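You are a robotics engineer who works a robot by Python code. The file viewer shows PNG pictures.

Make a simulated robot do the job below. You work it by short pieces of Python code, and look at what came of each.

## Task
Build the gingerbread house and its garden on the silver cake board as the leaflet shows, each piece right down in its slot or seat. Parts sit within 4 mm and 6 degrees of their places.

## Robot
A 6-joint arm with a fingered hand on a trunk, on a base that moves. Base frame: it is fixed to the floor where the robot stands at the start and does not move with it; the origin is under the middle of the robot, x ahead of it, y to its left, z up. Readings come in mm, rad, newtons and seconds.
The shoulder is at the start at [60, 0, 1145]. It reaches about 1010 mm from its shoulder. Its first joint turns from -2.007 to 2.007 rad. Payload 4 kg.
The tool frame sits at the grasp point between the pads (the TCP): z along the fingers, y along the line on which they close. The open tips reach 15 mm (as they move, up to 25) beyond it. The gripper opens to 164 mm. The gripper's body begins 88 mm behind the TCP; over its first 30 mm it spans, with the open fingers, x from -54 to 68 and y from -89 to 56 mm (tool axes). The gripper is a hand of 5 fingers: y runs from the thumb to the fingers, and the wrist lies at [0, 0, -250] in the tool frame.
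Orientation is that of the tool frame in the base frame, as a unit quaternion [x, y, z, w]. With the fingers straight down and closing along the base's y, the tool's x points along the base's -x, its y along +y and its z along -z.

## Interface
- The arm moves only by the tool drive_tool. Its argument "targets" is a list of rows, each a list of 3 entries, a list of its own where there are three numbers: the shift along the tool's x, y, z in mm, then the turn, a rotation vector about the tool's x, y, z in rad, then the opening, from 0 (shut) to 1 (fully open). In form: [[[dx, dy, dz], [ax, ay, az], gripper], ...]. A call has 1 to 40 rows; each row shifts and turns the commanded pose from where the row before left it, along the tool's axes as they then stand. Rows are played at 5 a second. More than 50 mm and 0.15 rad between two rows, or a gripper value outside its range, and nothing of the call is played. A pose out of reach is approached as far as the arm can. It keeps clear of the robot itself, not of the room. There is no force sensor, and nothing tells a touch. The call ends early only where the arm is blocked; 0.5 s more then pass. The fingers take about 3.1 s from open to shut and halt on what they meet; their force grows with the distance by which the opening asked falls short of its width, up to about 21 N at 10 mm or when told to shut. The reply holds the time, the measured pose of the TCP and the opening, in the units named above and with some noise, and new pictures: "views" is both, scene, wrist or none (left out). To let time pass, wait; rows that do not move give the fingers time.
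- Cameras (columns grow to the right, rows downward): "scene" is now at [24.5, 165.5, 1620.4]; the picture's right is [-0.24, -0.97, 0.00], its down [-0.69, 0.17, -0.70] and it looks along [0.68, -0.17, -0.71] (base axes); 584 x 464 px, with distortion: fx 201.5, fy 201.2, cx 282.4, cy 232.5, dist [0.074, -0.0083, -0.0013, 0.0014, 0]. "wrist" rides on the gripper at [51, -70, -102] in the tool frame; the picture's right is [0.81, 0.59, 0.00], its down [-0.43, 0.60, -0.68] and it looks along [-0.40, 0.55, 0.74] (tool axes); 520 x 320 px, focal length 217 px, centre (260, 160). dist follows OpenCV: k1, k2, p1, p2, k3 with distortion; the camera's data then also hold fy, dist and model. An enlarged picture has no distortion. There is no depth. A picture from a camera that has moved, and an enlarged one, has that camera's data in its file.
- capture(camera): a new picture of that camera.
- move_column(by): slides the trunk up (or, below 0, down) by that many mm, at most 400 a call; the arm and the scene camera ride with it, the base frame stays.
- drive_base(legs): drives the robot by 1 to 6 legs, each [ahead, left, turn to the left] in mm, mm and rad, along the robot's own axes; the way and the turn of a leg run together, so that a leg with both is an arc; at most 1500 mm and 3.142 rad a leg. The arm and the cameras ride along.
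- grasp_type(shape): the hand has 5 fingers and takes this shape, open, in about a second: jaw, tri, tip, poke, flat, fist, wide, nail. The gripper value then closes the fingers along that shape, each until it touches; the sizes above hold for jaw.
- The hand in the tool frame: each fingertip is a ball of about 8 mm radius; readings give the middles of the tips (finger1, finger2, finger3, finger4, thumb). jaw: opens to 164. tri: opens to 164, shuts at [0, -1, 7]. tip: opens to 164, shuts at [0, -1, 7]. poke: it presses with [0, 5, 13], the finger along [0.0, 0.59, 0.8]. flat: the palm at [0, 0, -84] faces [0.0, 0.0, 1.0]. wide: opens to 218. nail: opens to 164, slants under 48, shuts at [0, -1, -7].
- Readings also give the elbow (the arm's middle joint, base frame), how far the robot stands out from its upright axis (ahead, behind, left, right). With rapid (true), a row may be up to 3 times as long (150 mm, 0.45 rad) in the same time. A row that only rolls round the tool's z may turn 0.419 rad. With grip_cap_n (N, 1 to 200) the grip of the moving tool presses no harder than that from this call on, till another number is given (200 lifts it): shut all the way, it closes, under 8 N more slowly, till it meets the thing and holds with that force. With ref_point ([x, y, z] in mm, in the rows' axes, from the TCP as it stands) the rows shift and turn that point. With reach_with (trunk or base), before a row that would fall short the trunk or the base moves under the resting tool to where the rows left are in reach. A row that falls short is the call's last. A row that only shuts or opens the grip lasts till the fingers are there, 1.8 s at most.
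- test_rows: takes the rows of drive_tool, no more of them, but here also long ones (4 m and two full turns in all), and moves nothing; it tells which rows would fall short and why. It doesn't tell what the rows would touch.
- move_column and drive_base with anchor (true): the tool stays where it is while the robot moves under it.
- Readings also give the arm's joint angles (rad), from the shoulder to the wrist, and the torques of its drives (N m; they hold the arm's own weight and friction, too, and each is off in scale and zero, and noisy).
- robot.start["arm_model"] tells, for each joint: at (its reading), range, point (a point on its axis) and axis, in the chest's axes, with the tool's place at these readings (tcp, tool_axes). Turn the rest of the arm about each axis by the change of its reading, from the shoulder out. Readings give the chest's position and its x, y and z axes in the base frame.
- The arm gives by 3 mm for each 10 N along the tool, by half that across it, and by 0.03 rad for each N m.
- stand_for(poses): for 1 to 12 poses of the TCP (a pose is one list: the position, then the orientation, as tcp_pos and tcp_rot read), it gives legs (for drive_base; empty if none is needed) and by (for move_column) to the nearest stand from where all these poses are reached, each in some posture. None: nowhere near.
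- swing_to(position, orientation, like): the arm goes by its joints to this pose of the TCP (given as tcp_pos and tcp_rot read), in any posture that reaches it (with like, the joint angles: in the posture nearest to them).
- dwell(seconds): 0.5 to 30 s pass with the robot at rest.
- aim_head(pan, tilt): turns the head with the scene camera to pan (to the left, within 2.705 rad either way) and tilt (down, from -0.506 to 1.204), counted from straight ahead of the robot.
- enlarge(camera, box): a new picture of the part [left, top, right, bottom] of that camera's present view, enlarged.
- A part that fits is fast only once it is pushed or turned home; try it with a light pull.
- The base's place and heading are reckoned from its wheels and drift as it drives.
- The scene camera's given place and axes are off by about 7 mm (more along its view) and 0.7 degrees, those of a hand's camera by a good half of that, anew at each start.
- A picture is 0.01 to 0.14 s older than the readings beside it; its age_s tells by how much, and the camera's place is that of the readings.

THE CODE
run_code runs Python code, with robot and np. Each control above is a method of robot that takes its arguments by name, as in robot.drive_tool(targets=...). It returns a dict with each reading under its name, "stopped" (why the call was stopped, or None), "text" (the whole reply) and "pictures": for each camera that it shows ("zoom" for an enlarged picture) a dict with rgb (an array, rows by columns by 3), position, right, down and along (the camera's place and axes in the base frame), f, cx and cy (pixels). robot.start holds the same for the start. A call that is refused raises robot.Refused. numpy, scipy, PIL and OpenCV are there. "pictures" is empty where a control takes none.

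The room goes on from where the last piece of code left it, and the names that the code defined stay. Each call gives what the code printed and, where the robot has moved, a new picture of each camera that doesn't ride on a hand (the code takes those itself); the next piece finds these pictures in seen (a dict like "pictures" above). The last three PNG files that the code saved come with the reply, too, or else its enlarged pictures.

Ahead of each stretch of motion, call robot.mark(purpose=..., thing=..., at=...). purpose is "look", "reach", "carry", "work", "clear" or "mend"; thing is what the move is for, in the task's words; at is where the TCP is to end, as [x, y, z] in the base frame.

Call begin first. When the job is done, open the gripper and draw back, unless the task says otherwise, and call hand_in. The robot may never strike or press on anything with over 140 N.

Request:
begin()

```text
The code runs in /workdir/runs/start0.
time: 0.0
tcp_pos: [246.0, -271.8, 1070.0]
tcp_rot: [0.0, 1.0, 0.0, 0.0]
opening: 164.1
shape: jaw
fingertips: [[84.8, -29.0, 7.0], [52.3, 73.1, 6.6], [-53.4, 72.6, 7.0], [-85.2, -28.4, 6.5], [0.0, -89.8, 6.5]]
joint angles: [0.97, -0.215, 0.0, 2.33, 0.0, 1.026, -2.541]
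joint torques: [0.17, -8.89, 0.28, -11.04, -0.09, -0.02, -0.04]
elbow: [37.1, 31.2, 1498.0]
trunk travel left (down, up): [-673.0, 317.0]
robot x, y, heading: [0.0, 1.7, -0.001]
stands out: [343.0, 308.0, 308.0, 370.0]
chest position: [-1.1, -0.5, 1143.5]
chest axes: [[1.0, 0.0, -0.0001], [0.0, 1.0, -0.0003], [0.0001, 0.0003, 1.0]]
head pan, tilt: [-0.237, 0.791]
at 0 s; pictures: scene
```

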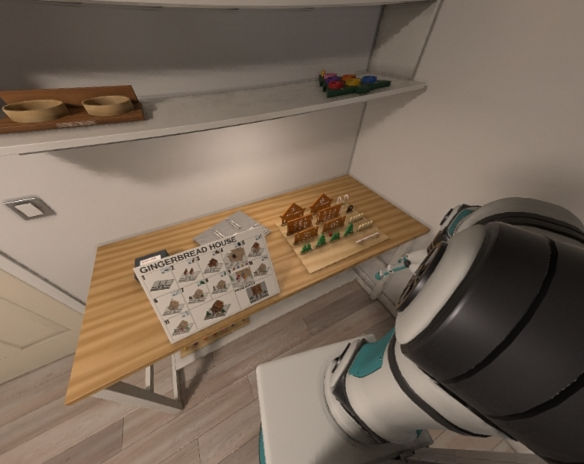

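```python
print(robot.start.keys())
print(robot.start['arm_model'])
from PIL import Image
def save(p,name,s=1):
    im=Image.fromarray(p['rgb'] if isinstance(p,dict) else p)
    if s!=1: im=im.resize((int(im.width*s),int(im.height*s)),Image.LANCZOS)
    im.save(name)
r=robot.enlarge(camera='scene',box=[130,225,290,345])
print(r['text']); p=r['pictures']['zoom']; print({k:v for k,v in p.items() if k!='rgb'},p['rgb'].shape); save(p,'a.png')
r=robot.enlarge(camera='scene',box=[270,180,400,280]); save(r['pictures']['zoom'],'b.png')
r=robot.enlarge(camera='scene',box=[185,195,285,265]); save(r['pictures']['zoom'],'c.png')
```

```text
dict_keys(['stopped', 'text', 'time', 'tcp_pos', 'tcp_rot', 'opening', 'shape', 'fingertips', 'joint angles', 'joint torques', 'elbow', 'trunk travel left (down, up)', 'robot x, y, heading', 'stands out', 'chest position', 'chest axes', 'head pan, tilt', 'pictures', 'arm_model'])
{'at': [0.97058, -0.21415, 0.0, 2.32967, 0.0, 1.0259, -2.54137], 'range': [[-1.95477, 1.95477], [-0.31416, 2.70526], [0.0, 0.0], [0.03491, 2.56563], [-2.86234, 2.86234], [-1.41372, 1.41372], [-3.00197, 3.00197]], 'point': [[59.9, -0.3, -99.7], [59.9, -0.3, 0.3], [47.2, 18.2, 103.7], [39.0, 30.1, 353.3], [112.9, -77.9, 319.6], [245.7, -271.9, 177.1], [245.7, -271.9, 107.1]], 'axis': [[0.0001, 0.0003, -1.0], [0.8253, 0.5648, 0.0002], [0.0, 0.0, 0.0], [0.8253, 0.5648, 0.0002], [0.4831, -0.7057, -0.5183], [0.8252, 0.5648, 0.0002], [0.0001, 0.0001, -1.0]], 'slides': [False, False, False, False, False, False, False], 'tcp': [245.8, -271.9, -72.9], 'tool_axes': [[-1.0, 0.0, -0.0001], [0.0, 1.0, 0.0001], [0.0001, 0.0001, -1.0]]}
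3.77 times; it has an f, cx and cy of its own
{'position': array([  24.5,  165.5, 1620.4]), 'right': array([-2.351e-01, -9.720e-01,  3.000e-04]), 'down': array([-0.6907,  0.1669, -0.7037]), 'along': array([ 0.6839, -0.1656, -0.7105]), 'f': 759.6, 'cx': 555.3, 'cy': 36.8, 'age_s': 0.106} (462, 584, 3)
at 0 s; pictures: a.png, b.png, c.png
```

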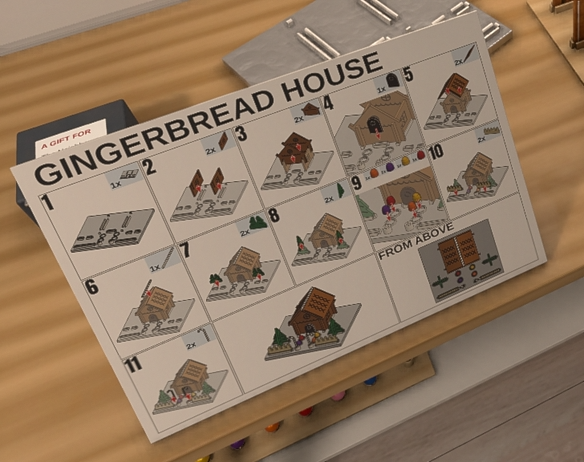

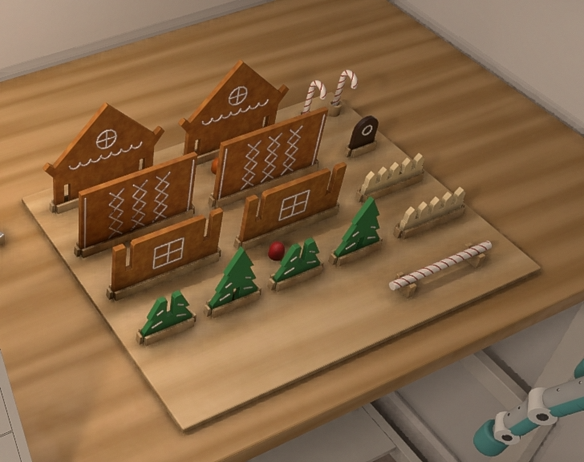

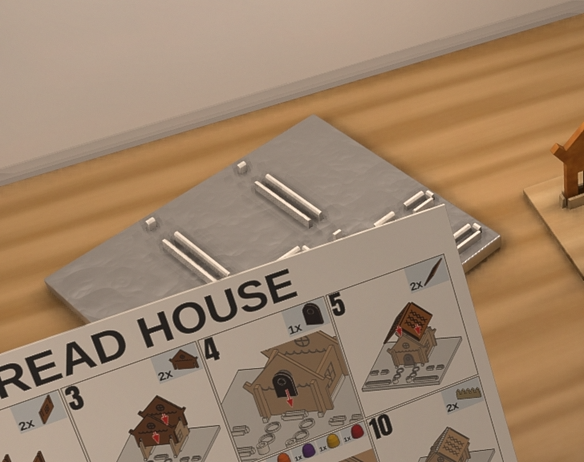

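```python
def zoom(box,name=None,cam='scene',s=1):
    r=robot.enlarge(camera=cam,box=[int(b) for b in box]); p=r['pictures']['zoom']
    if name: save(p,name,s)
    return p
zoom([135,255,215,320],'a.png',s=2)
zoom([195,230,275,295],'b.png',s=2)
zoom([200,265,285,330],'c.png',s=2)
```

```text
at 0 s; pictures: a.png, b.png, c.png
```

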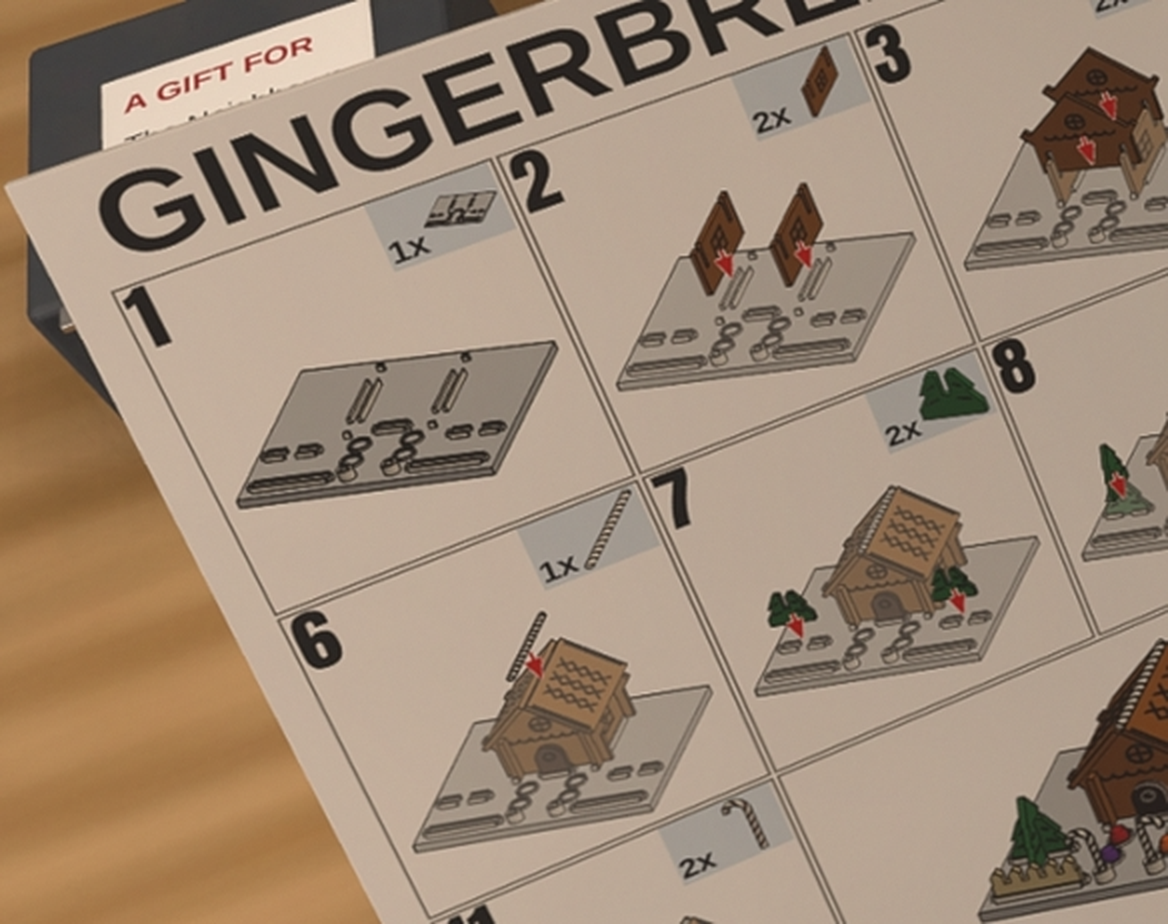

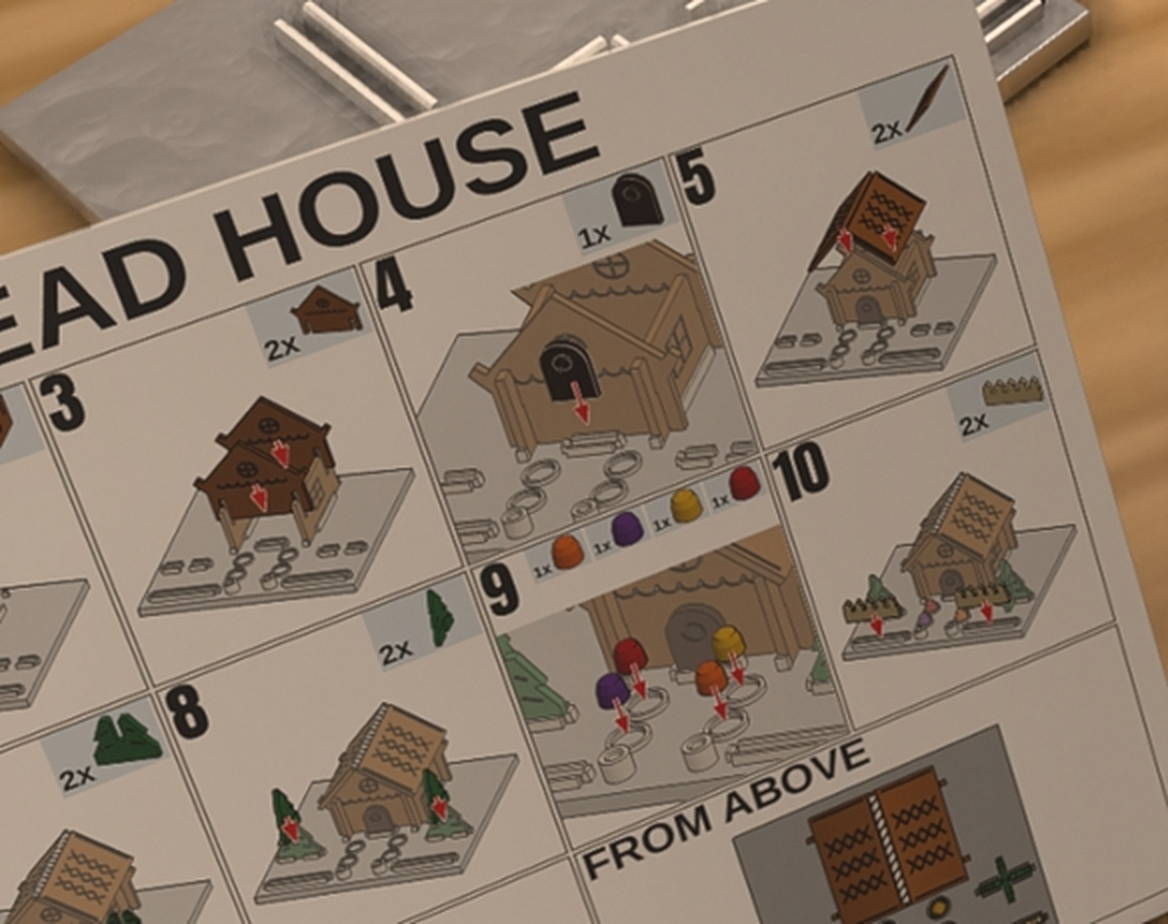

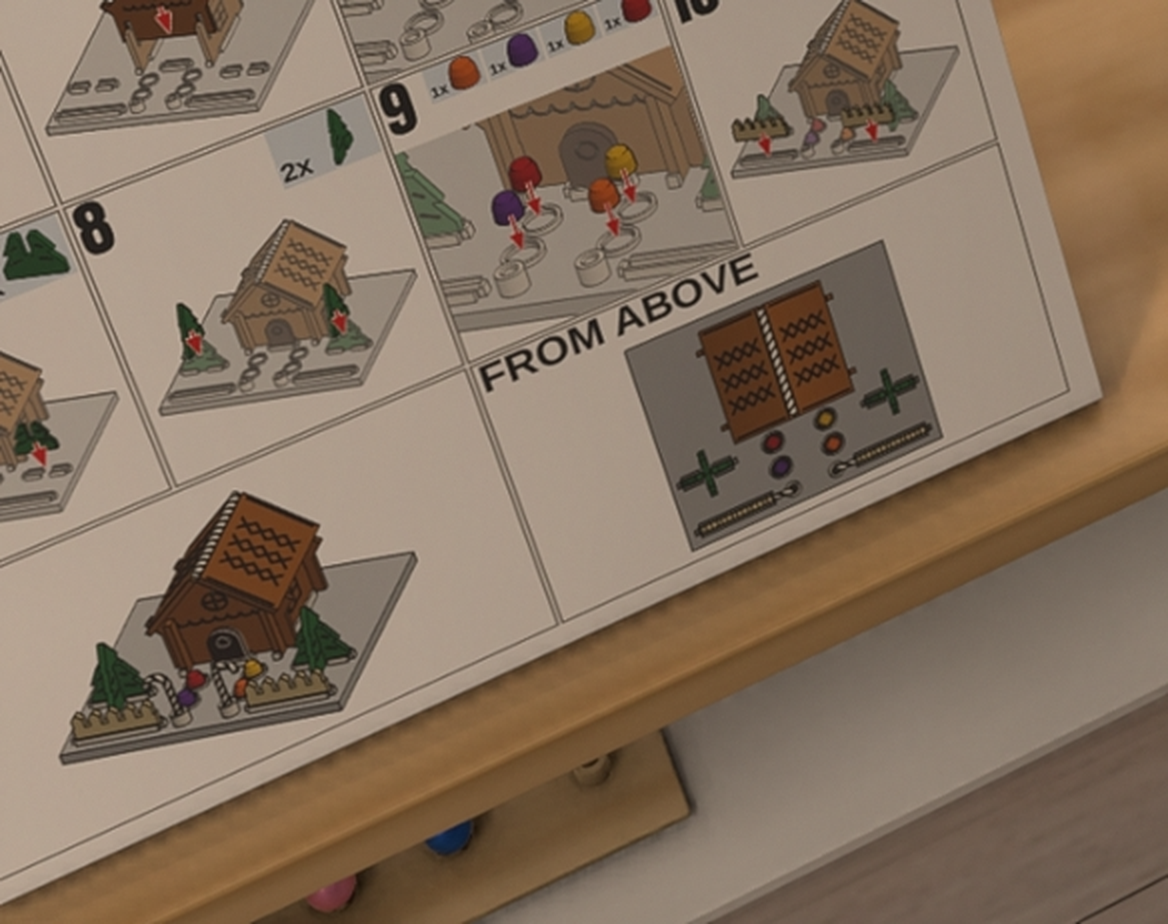

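```python
zoom([155,295,235,350],'a.png',s=2)
zoom([170,305,270,375],'b.png',s=2)
zoom([305,55,405,110],'c.png',s=1.5)
```

```text
at 0 s; pictures: a.png, b.png, c.png
```

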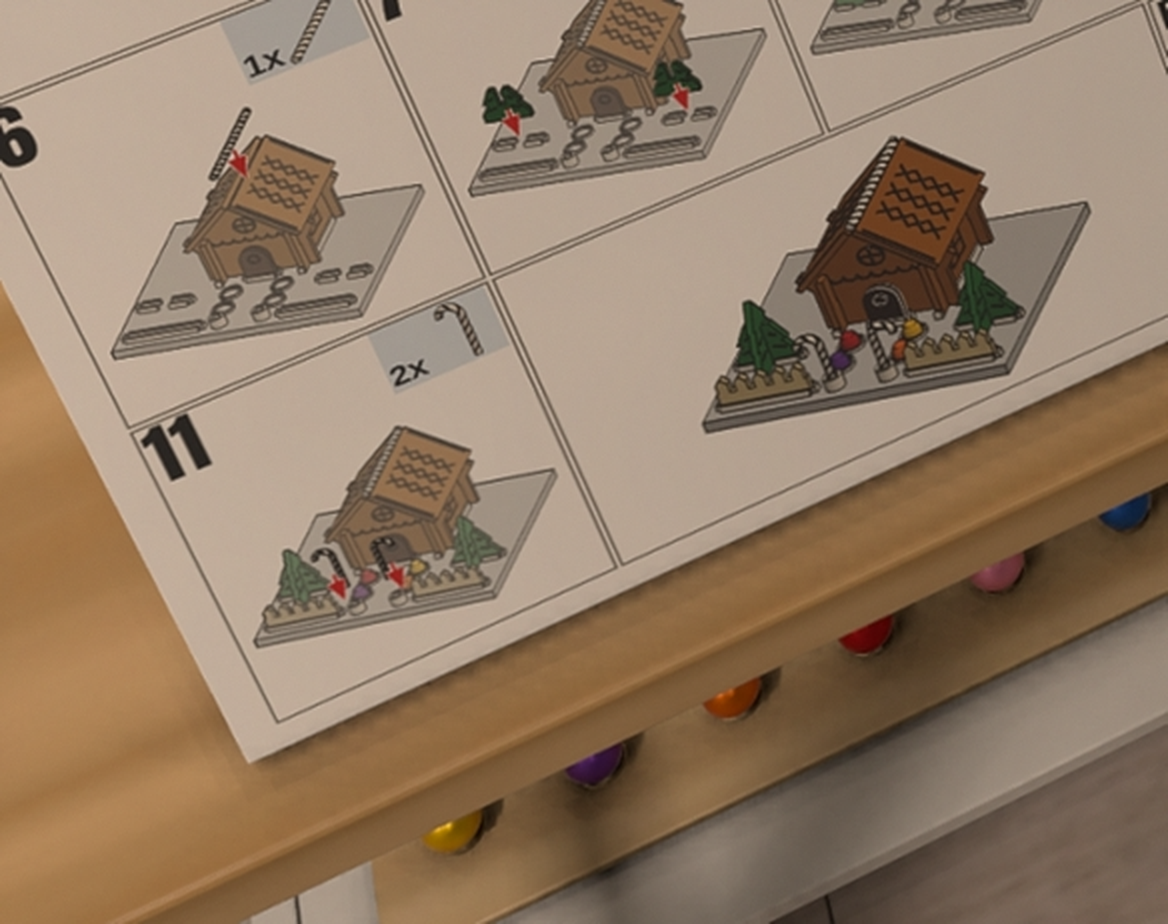

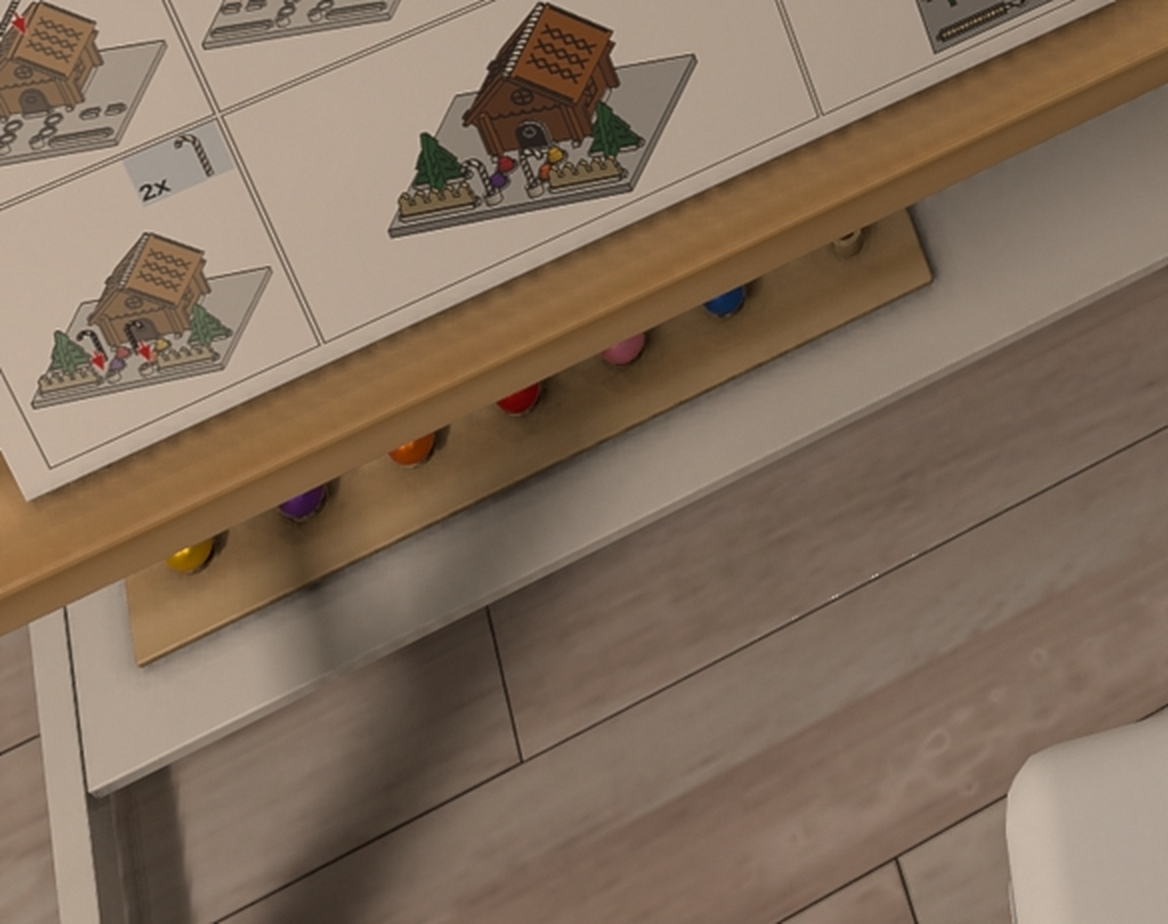

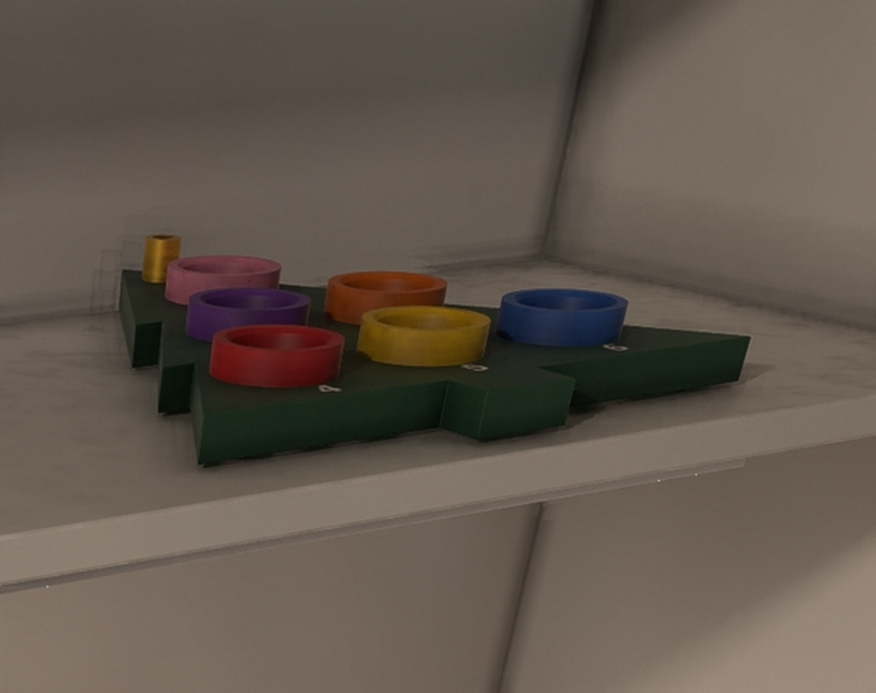

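```python
zoom([272,188,352,252],'a.png',s=2)
zoom([315,185,395,249],'b.png',s=2)
zoom([290,215,370,279],'c.png',s=2)
```

```text
at 0 s; pictures: a.png, b.png, c.png
```

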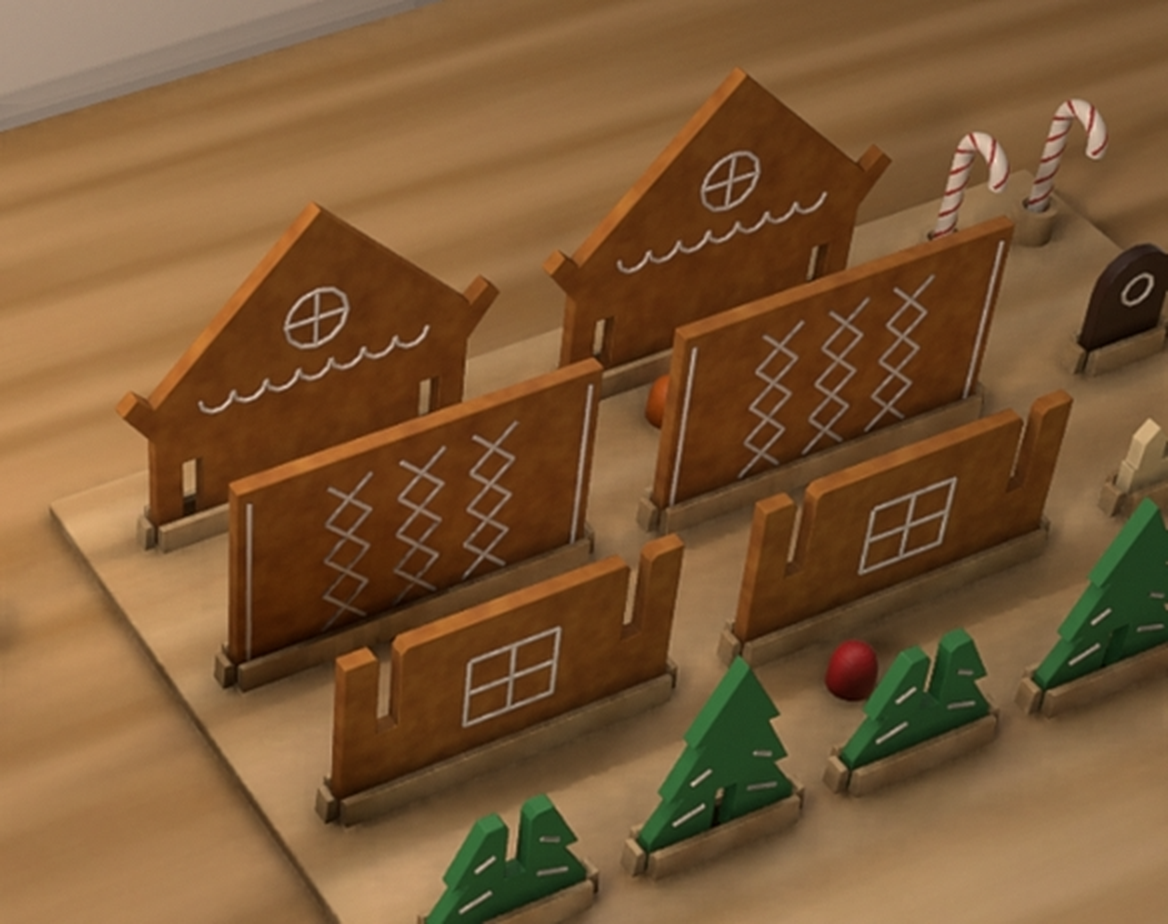

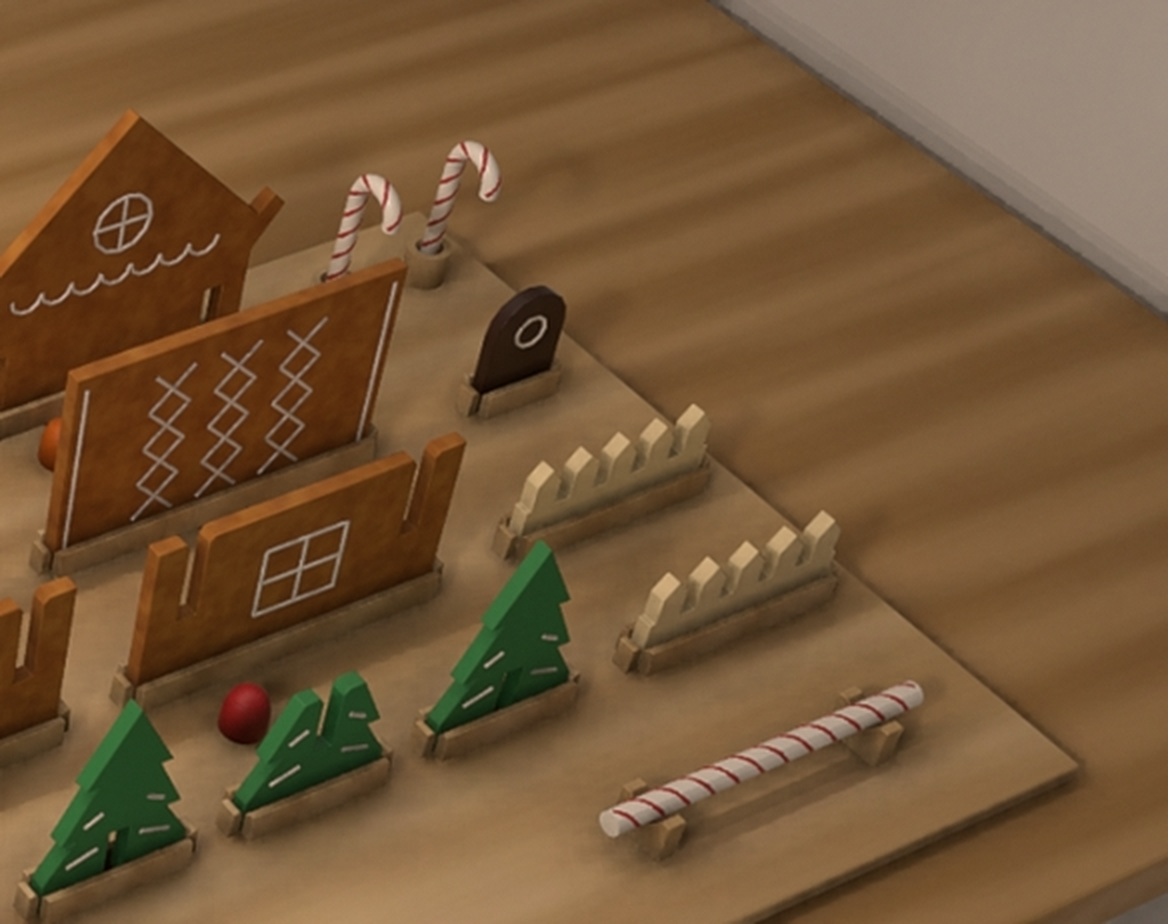

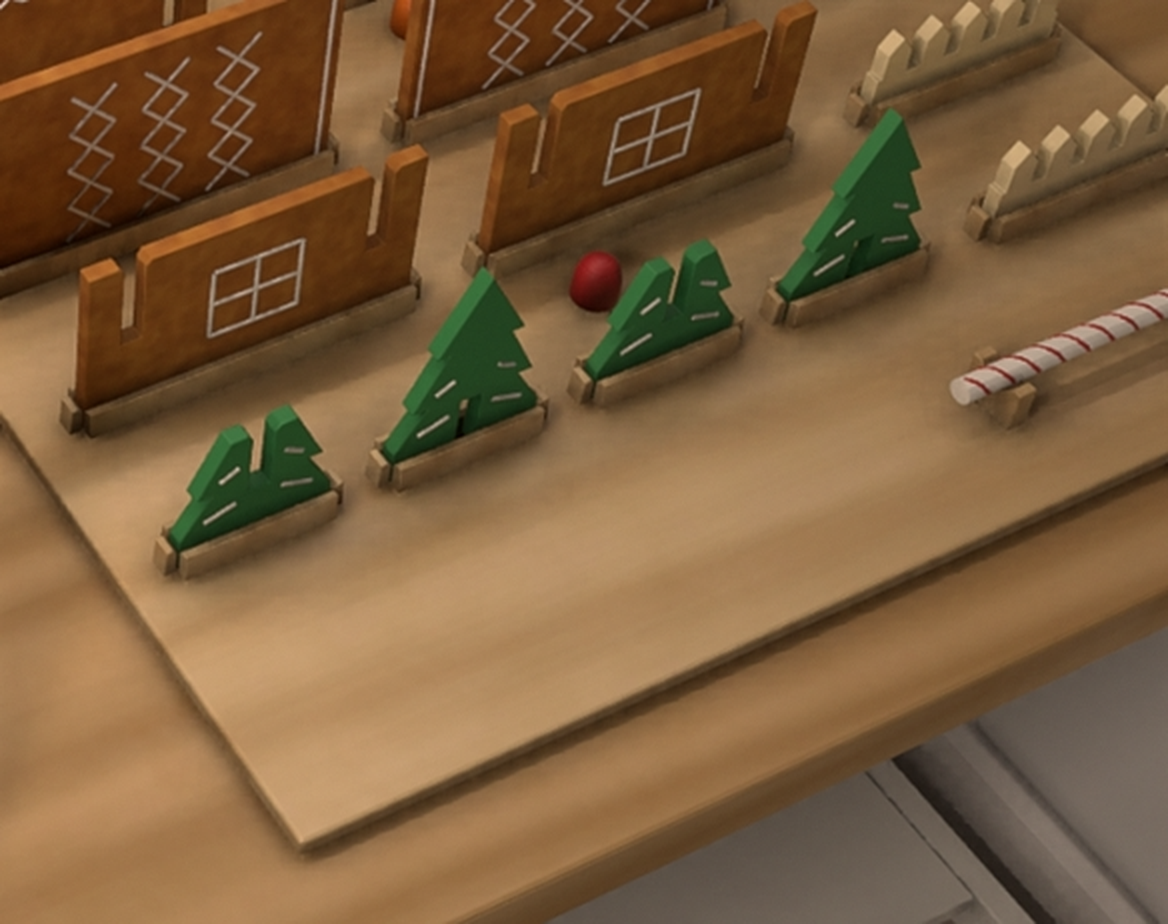

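```python
import cv2, pickle
from scipy.spatial.transform import Rotation as Rot
np.set_printoptions(precision=1,suppress=True,linewidth=150)
p0=robot.start['pictures']['scene']
print({k:v for k,v in p0.items() if k!='rgb'})
def camR(p):
    R=np.array([p['right'],p['down'],p['along']],float).T
    U,_,Vt=np.linalg.svd(R); return U@Vt
def Kd(p):
    K=np.array([[p['f'],0,p['cx']],[0,p.get('fy',p['f']),p['cy']],[0,0,1.]])
    d=np.array(p.get('dist',[0,0,0,0,0]),float)
    return K,d
def ray(p,u,v):
    K,d=Kd(p)
    x=cv2.undistortPointsIter(np.array([[[u,v]]],float),K,d,None,None,(3,100,1e-9))[0,0]
    r=camR(p)@np.array([x[0],x[1],1]); return np.array(p['position'],float),r/np.linalg.norm(r)
def onz(p,u,v,z):
    o,r=ray(p,u,v); return o+r*(z-o[2])/r[2]
def proj(p,P):
    K,d=Kd(p); P=np.atleast_2d(np.array(P,float))
    X=(P-np.array(p['position'],float))@camR(p)
    uv,_=cv2.projectPoints(X,np.zeros(3),np.zeros(3),K,d); return uv[:,0,:]
def tri(rays):
    A=np.zeros((3,3));b=np.zeros(3)
    for o,r in rays:
        M=np.eye(3)-np.outer(r,r);A+=M;b+=M@o
    X=np.linalg.solve(A,b)
    return X,[float(np.linalg.norm((np.eye(3)-np.outer(r,r))@(X-o))) for o,r in rays]
for z in (700,750,800):
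    print(z)
    for n,uv in dict(tFL=(65,404),tFR=(431,230),tBR=(348,174),tBL=(98,246),rackFL=(311,273),rackFR=(387,238),rackBL=(275,224),bdB=(239,212),bdL=(193,239),bdR=(270,233),lfBL=(171,343),lfBR=(280,293)).items():
        print(n,onz(p0,*uv,z))
for n,uv in dict(leg=(182,409),baseFL=(258,366)).items(): print(n,onz(p0,*uv,0))
save(p0,'a.png',2)
```

```text
{'position': array([  24.5,  165.5, 1620.4]), 'right': array([-0.2, -1. ,  0. ]), 'down': array([-0.7,  0.2, -0.7]), 'along': array([ 0.7, -0.2, -0.7]), 'f': 201.5, 'cx': 282.4, 'cy': 232.5, 'fy': 201.2, 'dist': array([ 0.1, -0. , -0. ,  0. ,  0. ]), 'model': 'radial', 'age_s': 0.106}
700
tFL [299.  842.1 700. ]
tFR [ 712.2 -958.7  700. ]
tBR [1482.3 -783.5  700. ]
tBL [1051.9 1009.9  700. ]
rackFL [ 578.1 -125.7  700. ]
rackFR [ 712.9 -661.4  700. ]
rackBL [1000.2  -19.7  700. ]
bdB [1182.8  203.1  700. ]
bdL [984.4 499.2 700. ]
bdR [924.7  29.3 700. ]
lfBL [400.6 540.9 700. ]
lfBR [504.3  61.5 700. ]
750
tFL [284.1 805.3 750. ]
tFR [ 674.8 -897.7  750. ]
tBR [1403.1 -732.   750. ]
tBL [996.1 964.  750. ]
rackFL [ 548.  -109.9  750. ]
rackFR [ 675.5 -616.5  750. ]
rackBL [947.2  -9.6 750. ]
bdB [1119.9  201.   750. ]
bdL [932.3 481.1 750. ]
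bdR [875.8  36.7 750. ]
lfBL [380.2 520.5 750. ]
lfBR [478.3  67.1 750. ]
800
tFL [269.2 768.6 800. ]
tFR [ 637.4 -836.6  800. ]
tBR [1323.9 -680.4  800. ]
tBL [940.3 918.1 800. ]
rackFL [518.  -94.1 800. ]
rackFR [ 638.1 -571.6  800. ]
rackBL [894.2   0.4 800. ]
bdB [1056.9  199.   800. ]
bdL [880.1 462.9 800. ]
bdR [826.9  44.1 800. ]
lfBL [359.8 500.1 800. ]
lfBR [452.2  72.8 800. ]
leg [301.1 706.3   0. ]
baseFL [394.1 245.    0. ]
at 0 s; pictures: a.png
```

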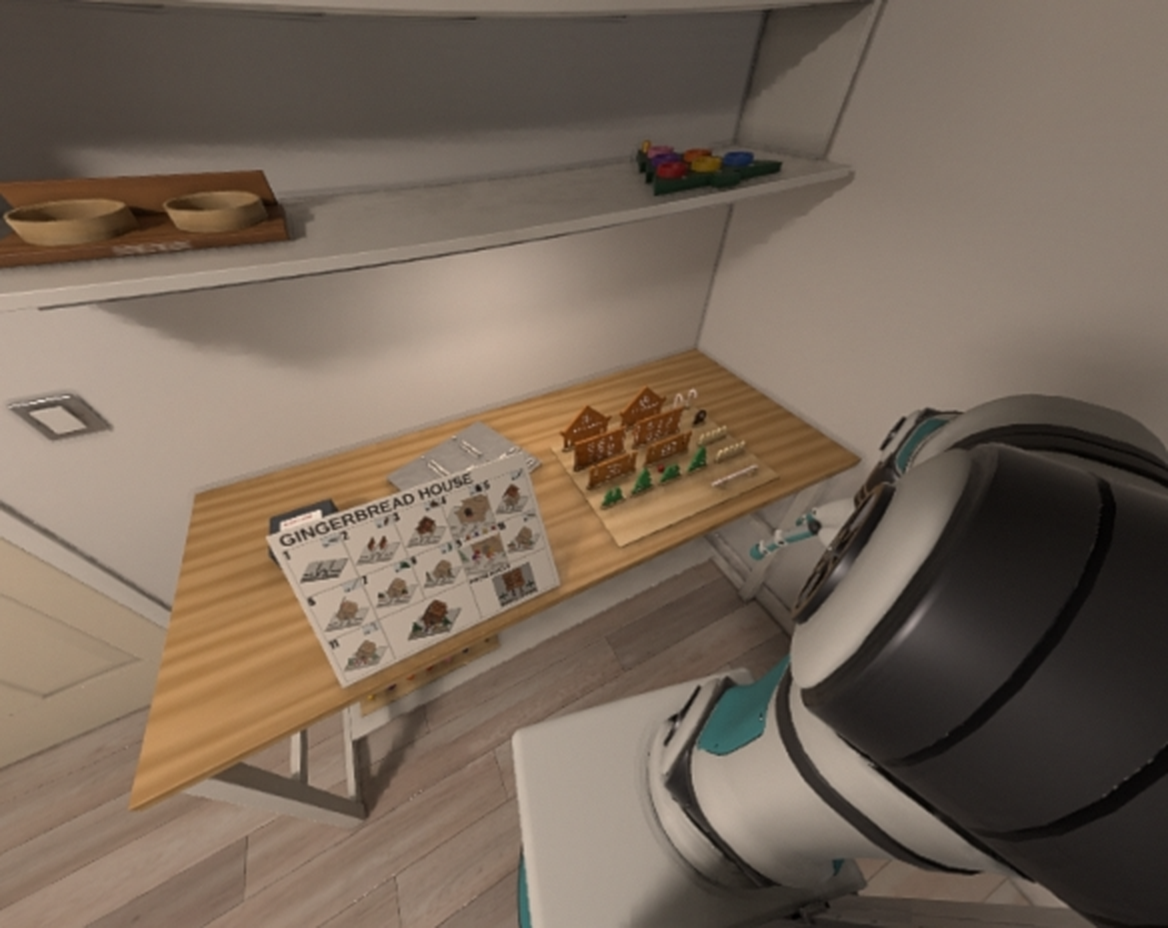

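```python
za=zoom([0,250,200,430],'a.png',s=2)
zb=zoom([300,220,440,330],'b.png',s=2)
zc=zoom([60,300,300,464],'c.png',s=2)
```

```text
at 0 s; pictures: a.png, b.png, c.png
```

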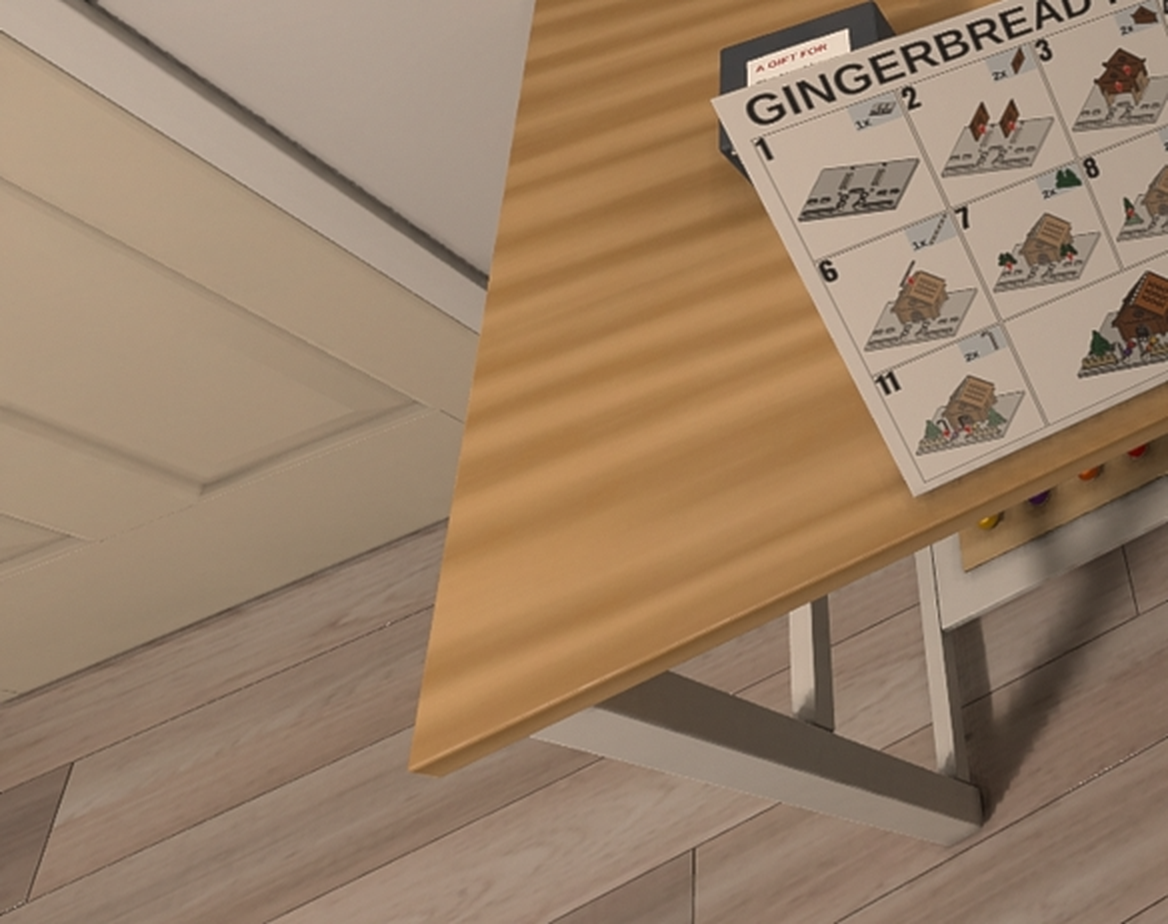

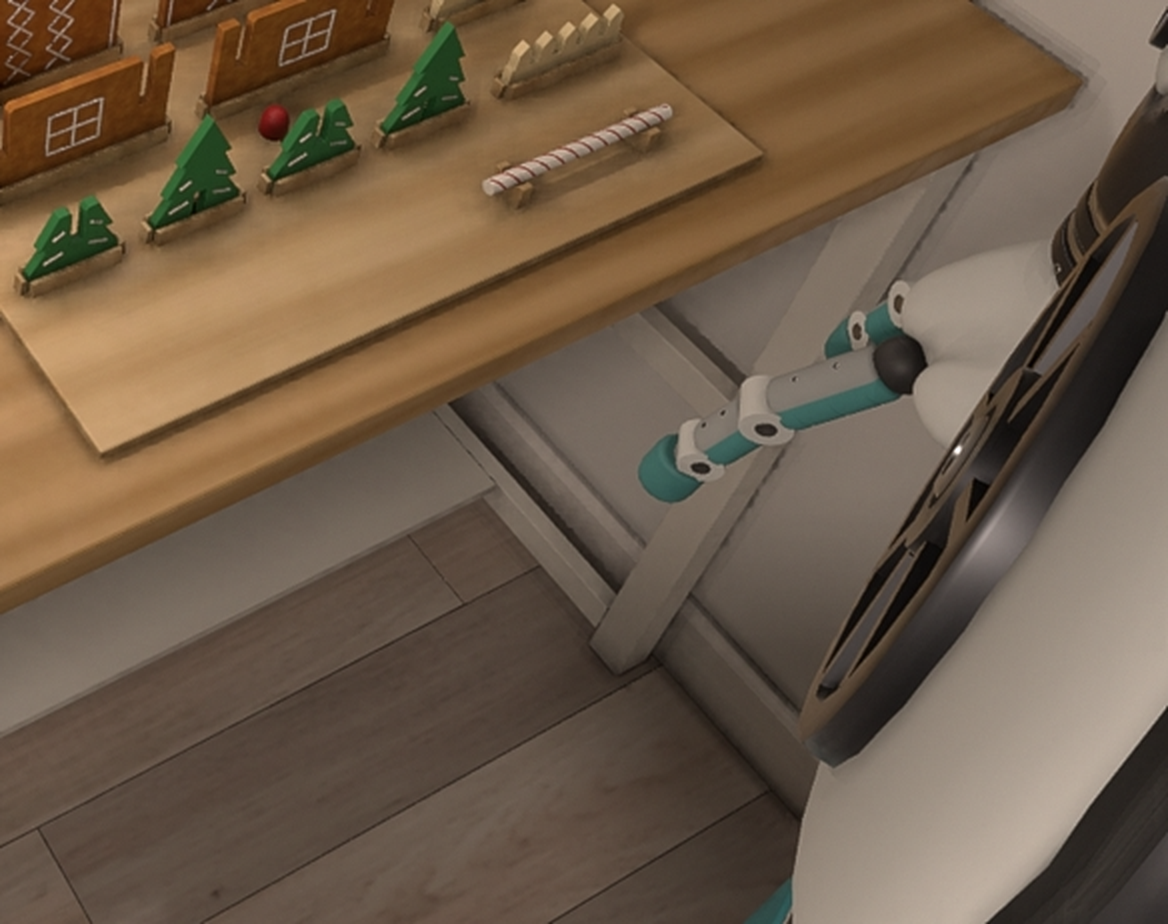

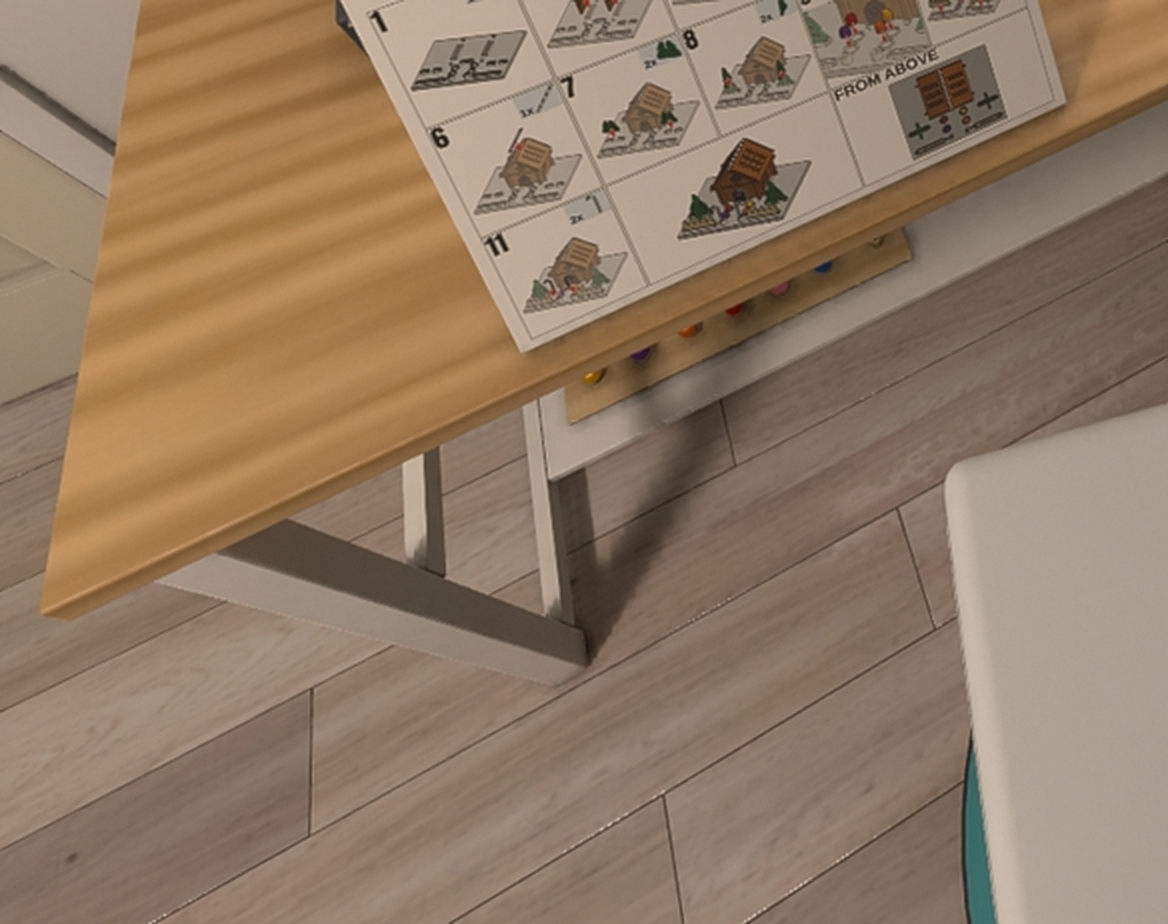

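```python
th=0.226
def tf(P): 
    c,s=np.cos(th),np.sin(th); return np.array([c*P[0]+s*P[1],-s*P[0]+c*P[1],P[2]])
def O(p,U,V,z,s=2): return onz(p,U/s,V/s,z)
print('door',tf(O(za,10,697,0)),tf(O(za,448,518,0)))
print('leg',tf(O(za,945,846,0)),tf(O(za,982,824,0)), tf(O(zb,620,673,0)),tf(O(zb,592,645,0)),tf(O(zb,655,652,0)))
print('rightwall',tf(O(zb,655,660,0)),tf(O(zb,800,812,0)))
for z in (700,750,800,850,900):
    print(z,'FL',tf(O(za,410,770,z)),'FR',tf(O(zb,1082,80,z)),'BR',tf(onz(p0,348.5,175,z)),'BL',tf(onz(p0,98,246,z)))
for z in (100,150,200,250):
    print(z,'lowshelf',tf(O(za,944,628,z)),tf(O(zb,495,485,z)))
for z in (200,300,400,600,900):
    print(z,'base',O(zc,955,470,z),O(zc,1168,412,z))
for z in (1250,1300,1350,1400,1450):
    print(z,'shelf front',tf(onz(p0,0,149,z)),tf(onz(p0,425,85,z)),'back',tf(onz(p0,150,99,z)),tf(onz(p0,367,71,z)))
```

```text
door [1099.7 1658.2    0. ] [1098.1 1212.5    0. ]
leg [446.  658.9   0. ] [447.3 618.7   0. ] [ 443.8 -878.8    0. ] [ 479.3 -875.1   -0. ] [ 445.1 -926.8    0. ]
rightwall [ 438.6 -920.4    0. ] [ 262.4 -930.3    0. ]
700 FL [479.3 754.9 700. ] FR [  485.1 -1098.3   700. ] BR [ 1253.4 -1088.6   700. ] BL [1251.4  748.5  700. ]
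750 FL [456.6 722.4 750. ] FR [  462.  -1030.1   750. ] BR [ 1188.6 -1021.    750. ] BL [1186.8  716.3  750. ]
800 FL [433.8 689.8 800. ] FR [ 439. -962.  800.] BR [1123.8 -953.4  800. ] BL [1122.1  684.1  800. ]
850 FL [411.1 657.3 850. ] FR [ 415.9 -893.9  850. ] BR [1059.  -885.8  850. ] BL [1057.4  651.9  850. ]
900 FL [388.4 624.7 900. ] FR [ 392.9 -825.8  900. ] BR [ 994.3 -818.2  900. ] BL [992.8 619.7 900. ]
100 lowshelf [630.1 603.3 100. ] [ 631.9 -848.   100. ]
150 lowshelf [611.4 588.6 150. ] [ 613.1 -815.   150. ]
200 lowshelf [592.7 573.9 200. ] [ 594.4 -782.   200. ]
250 lowshelf [573.9 559.2 250. ] [ 575.6 -749.   250. ]
200 base [346.8 234.3 200. ] [345.9 -24.9 200. ]
300 base [324.1 229.4 300. ] [323.3 -11.5 300. ]
400 base [301.4 224.6 400. ] [300.6   1.9 400. ]
600 base [256.  214.9 600. ] [255.4  28.7 600. ]
900 base [188.  200.4 900. ] [187.5  69.  900. ]
1250 shelf front [1250.6  740.4 1250. ] [ 1320.3 -1687.1  1250. ] back [1870.   217.8 1250. ] [ 2044.1 -1777.3  1250. ]
1300 shelf front [1090.   661.5 1300. ] [ 1150.3 -1438.3  1300. ] back [1625.8  209.4 1300. ] [ 1776.4 -1516.4  1300. ]
1350 shelf front [ 929.4  582.6 1350. ] [  980.3 -1189.6  1350. ] back [1381.6  201.  1350. ] [ 1508.7 -1255.4  1350. ]
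1400 shelf front [ 768.8  503.7 1400. ] [ 810.3 -940.8 1400. ] back [1137.4  192.7 1400. ] [1241.  -994.5 1400. ]
1450 shelf front [ 608.3  424.8 1450. ] [ 640.3 -692.  1450. ] back [ 893.2  184.3 1450. ] [ 973.3 -733.5 1450. ]
at 0 s; pictures: none, as the robot has not moved
```

```python
r=robot.capture(camera='wrist'); w0=r['pictures']['wrist']; print(r['text']); print({k:v for k,v in w0.items() if k!='rgb'})
save(w0,'a.png',2)
print(O(p0,740,800,1000),O(p0,515,733,1000),O(p0,520,900,900),O(p0,520,900,300))
zd=zoom([250,300,450,464],'b.png',s=2)
```

```text
taken
{'position': array([ 194. , -339.6, 1173.5]), 'right': array([-0.8,  0.6,  0. ]), 'down': array([0.4, 0.6, 0.7]), 'along': array([ 0.4,  0.5, -0.7]), 'f': 217.0, 'cx': 260.0, 'cy': 160.0, 'age_s': 0.118}
[  44.2  -46.8 1000. ] [ 165.3  197.3 1000. ] [ 28.  219.4 900. ] [ 31.  264.3 300. ]
at 0 s; pictures: a.png, b.png
```

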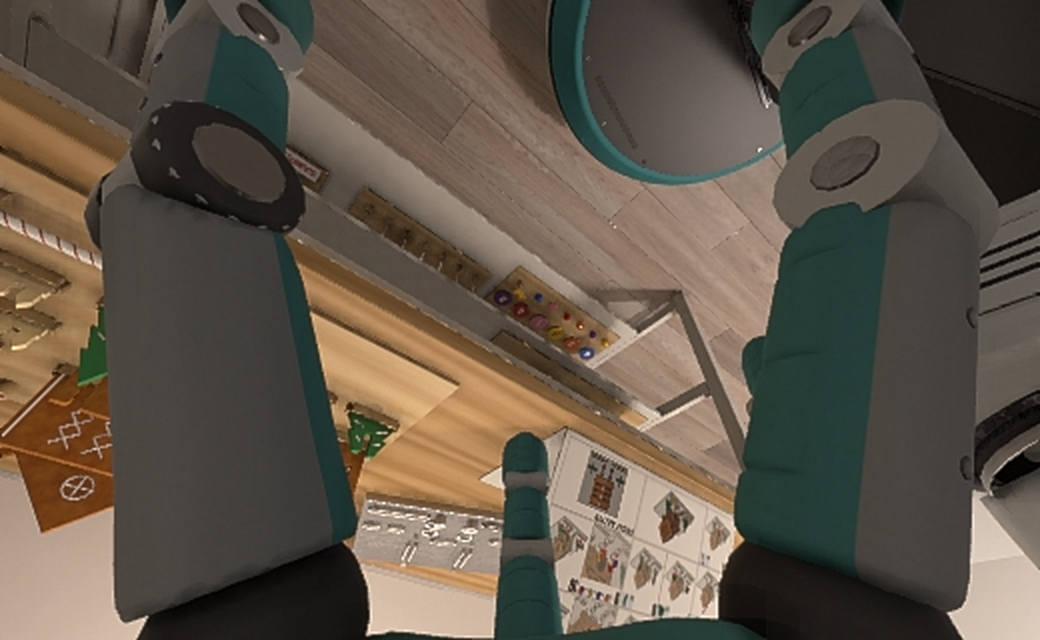

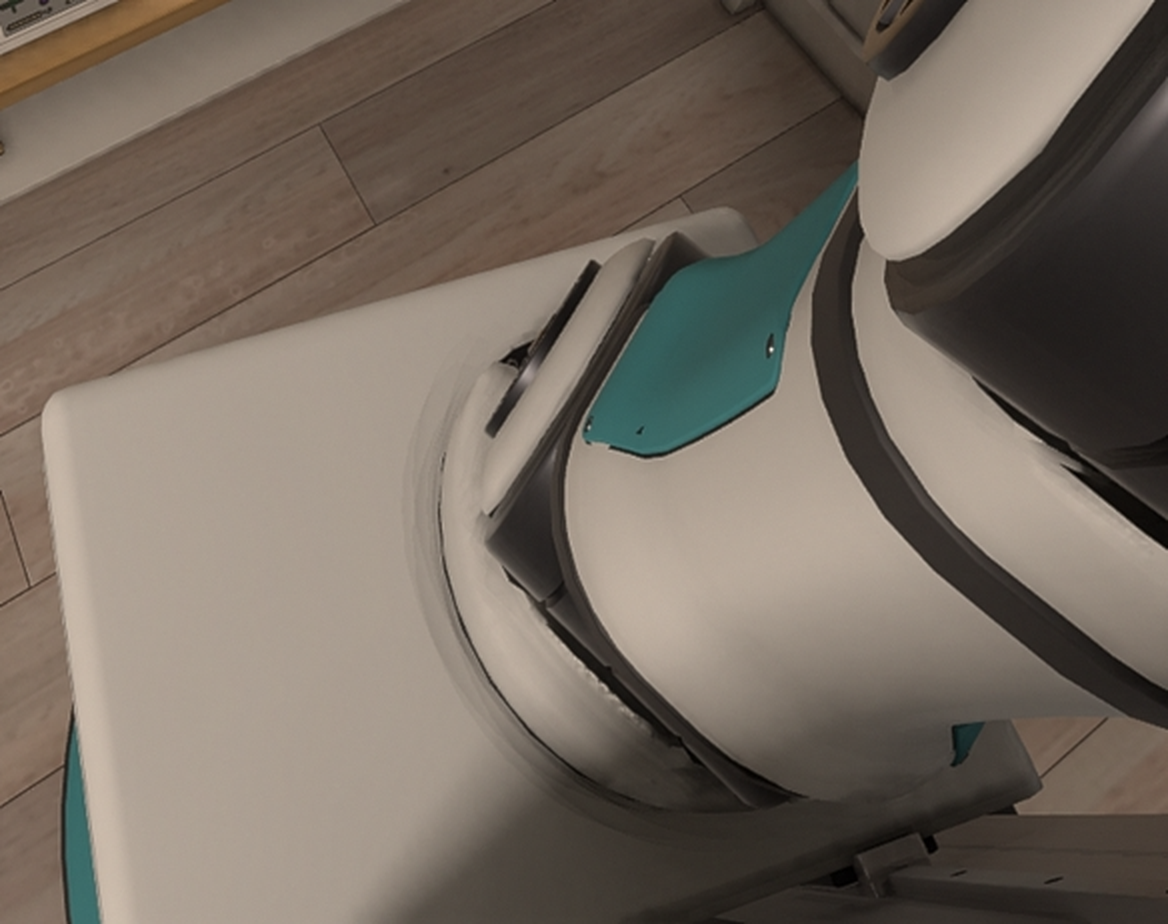

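```python
wa=zoom([160,150,300,310],'a.png',cam='wrist',s=2)
wb=zoom([175,235,262,300],'b.png',cam='wrist',s=2)
print(wa['rgb'].shape,wb['rgb'].shape,wa['f'],wb['f'])
X,e=tri([ray(w0,459/2,383/2),ray(zb,103/2,453/2)]);print(X,tf(X),e)
X,e=tri([ray(w0,566/2,427/2),ray(zc,1065/2,104/2)]);print(X,tf(X),e)
```

```text
(320, 520, 3) (320, 520, 3) 434.0 1068.2
[477.1 -69.5 861.6] [ 449.4 -174.6  861.6] [2.301580764666018, 2.301580764666132]
[424.5  78.9 858.4] [431.4 -18.3 858.4] [0.6054033748296945, 0.6054033748296507]
at 0 s; pictures: a.png, b.png
```

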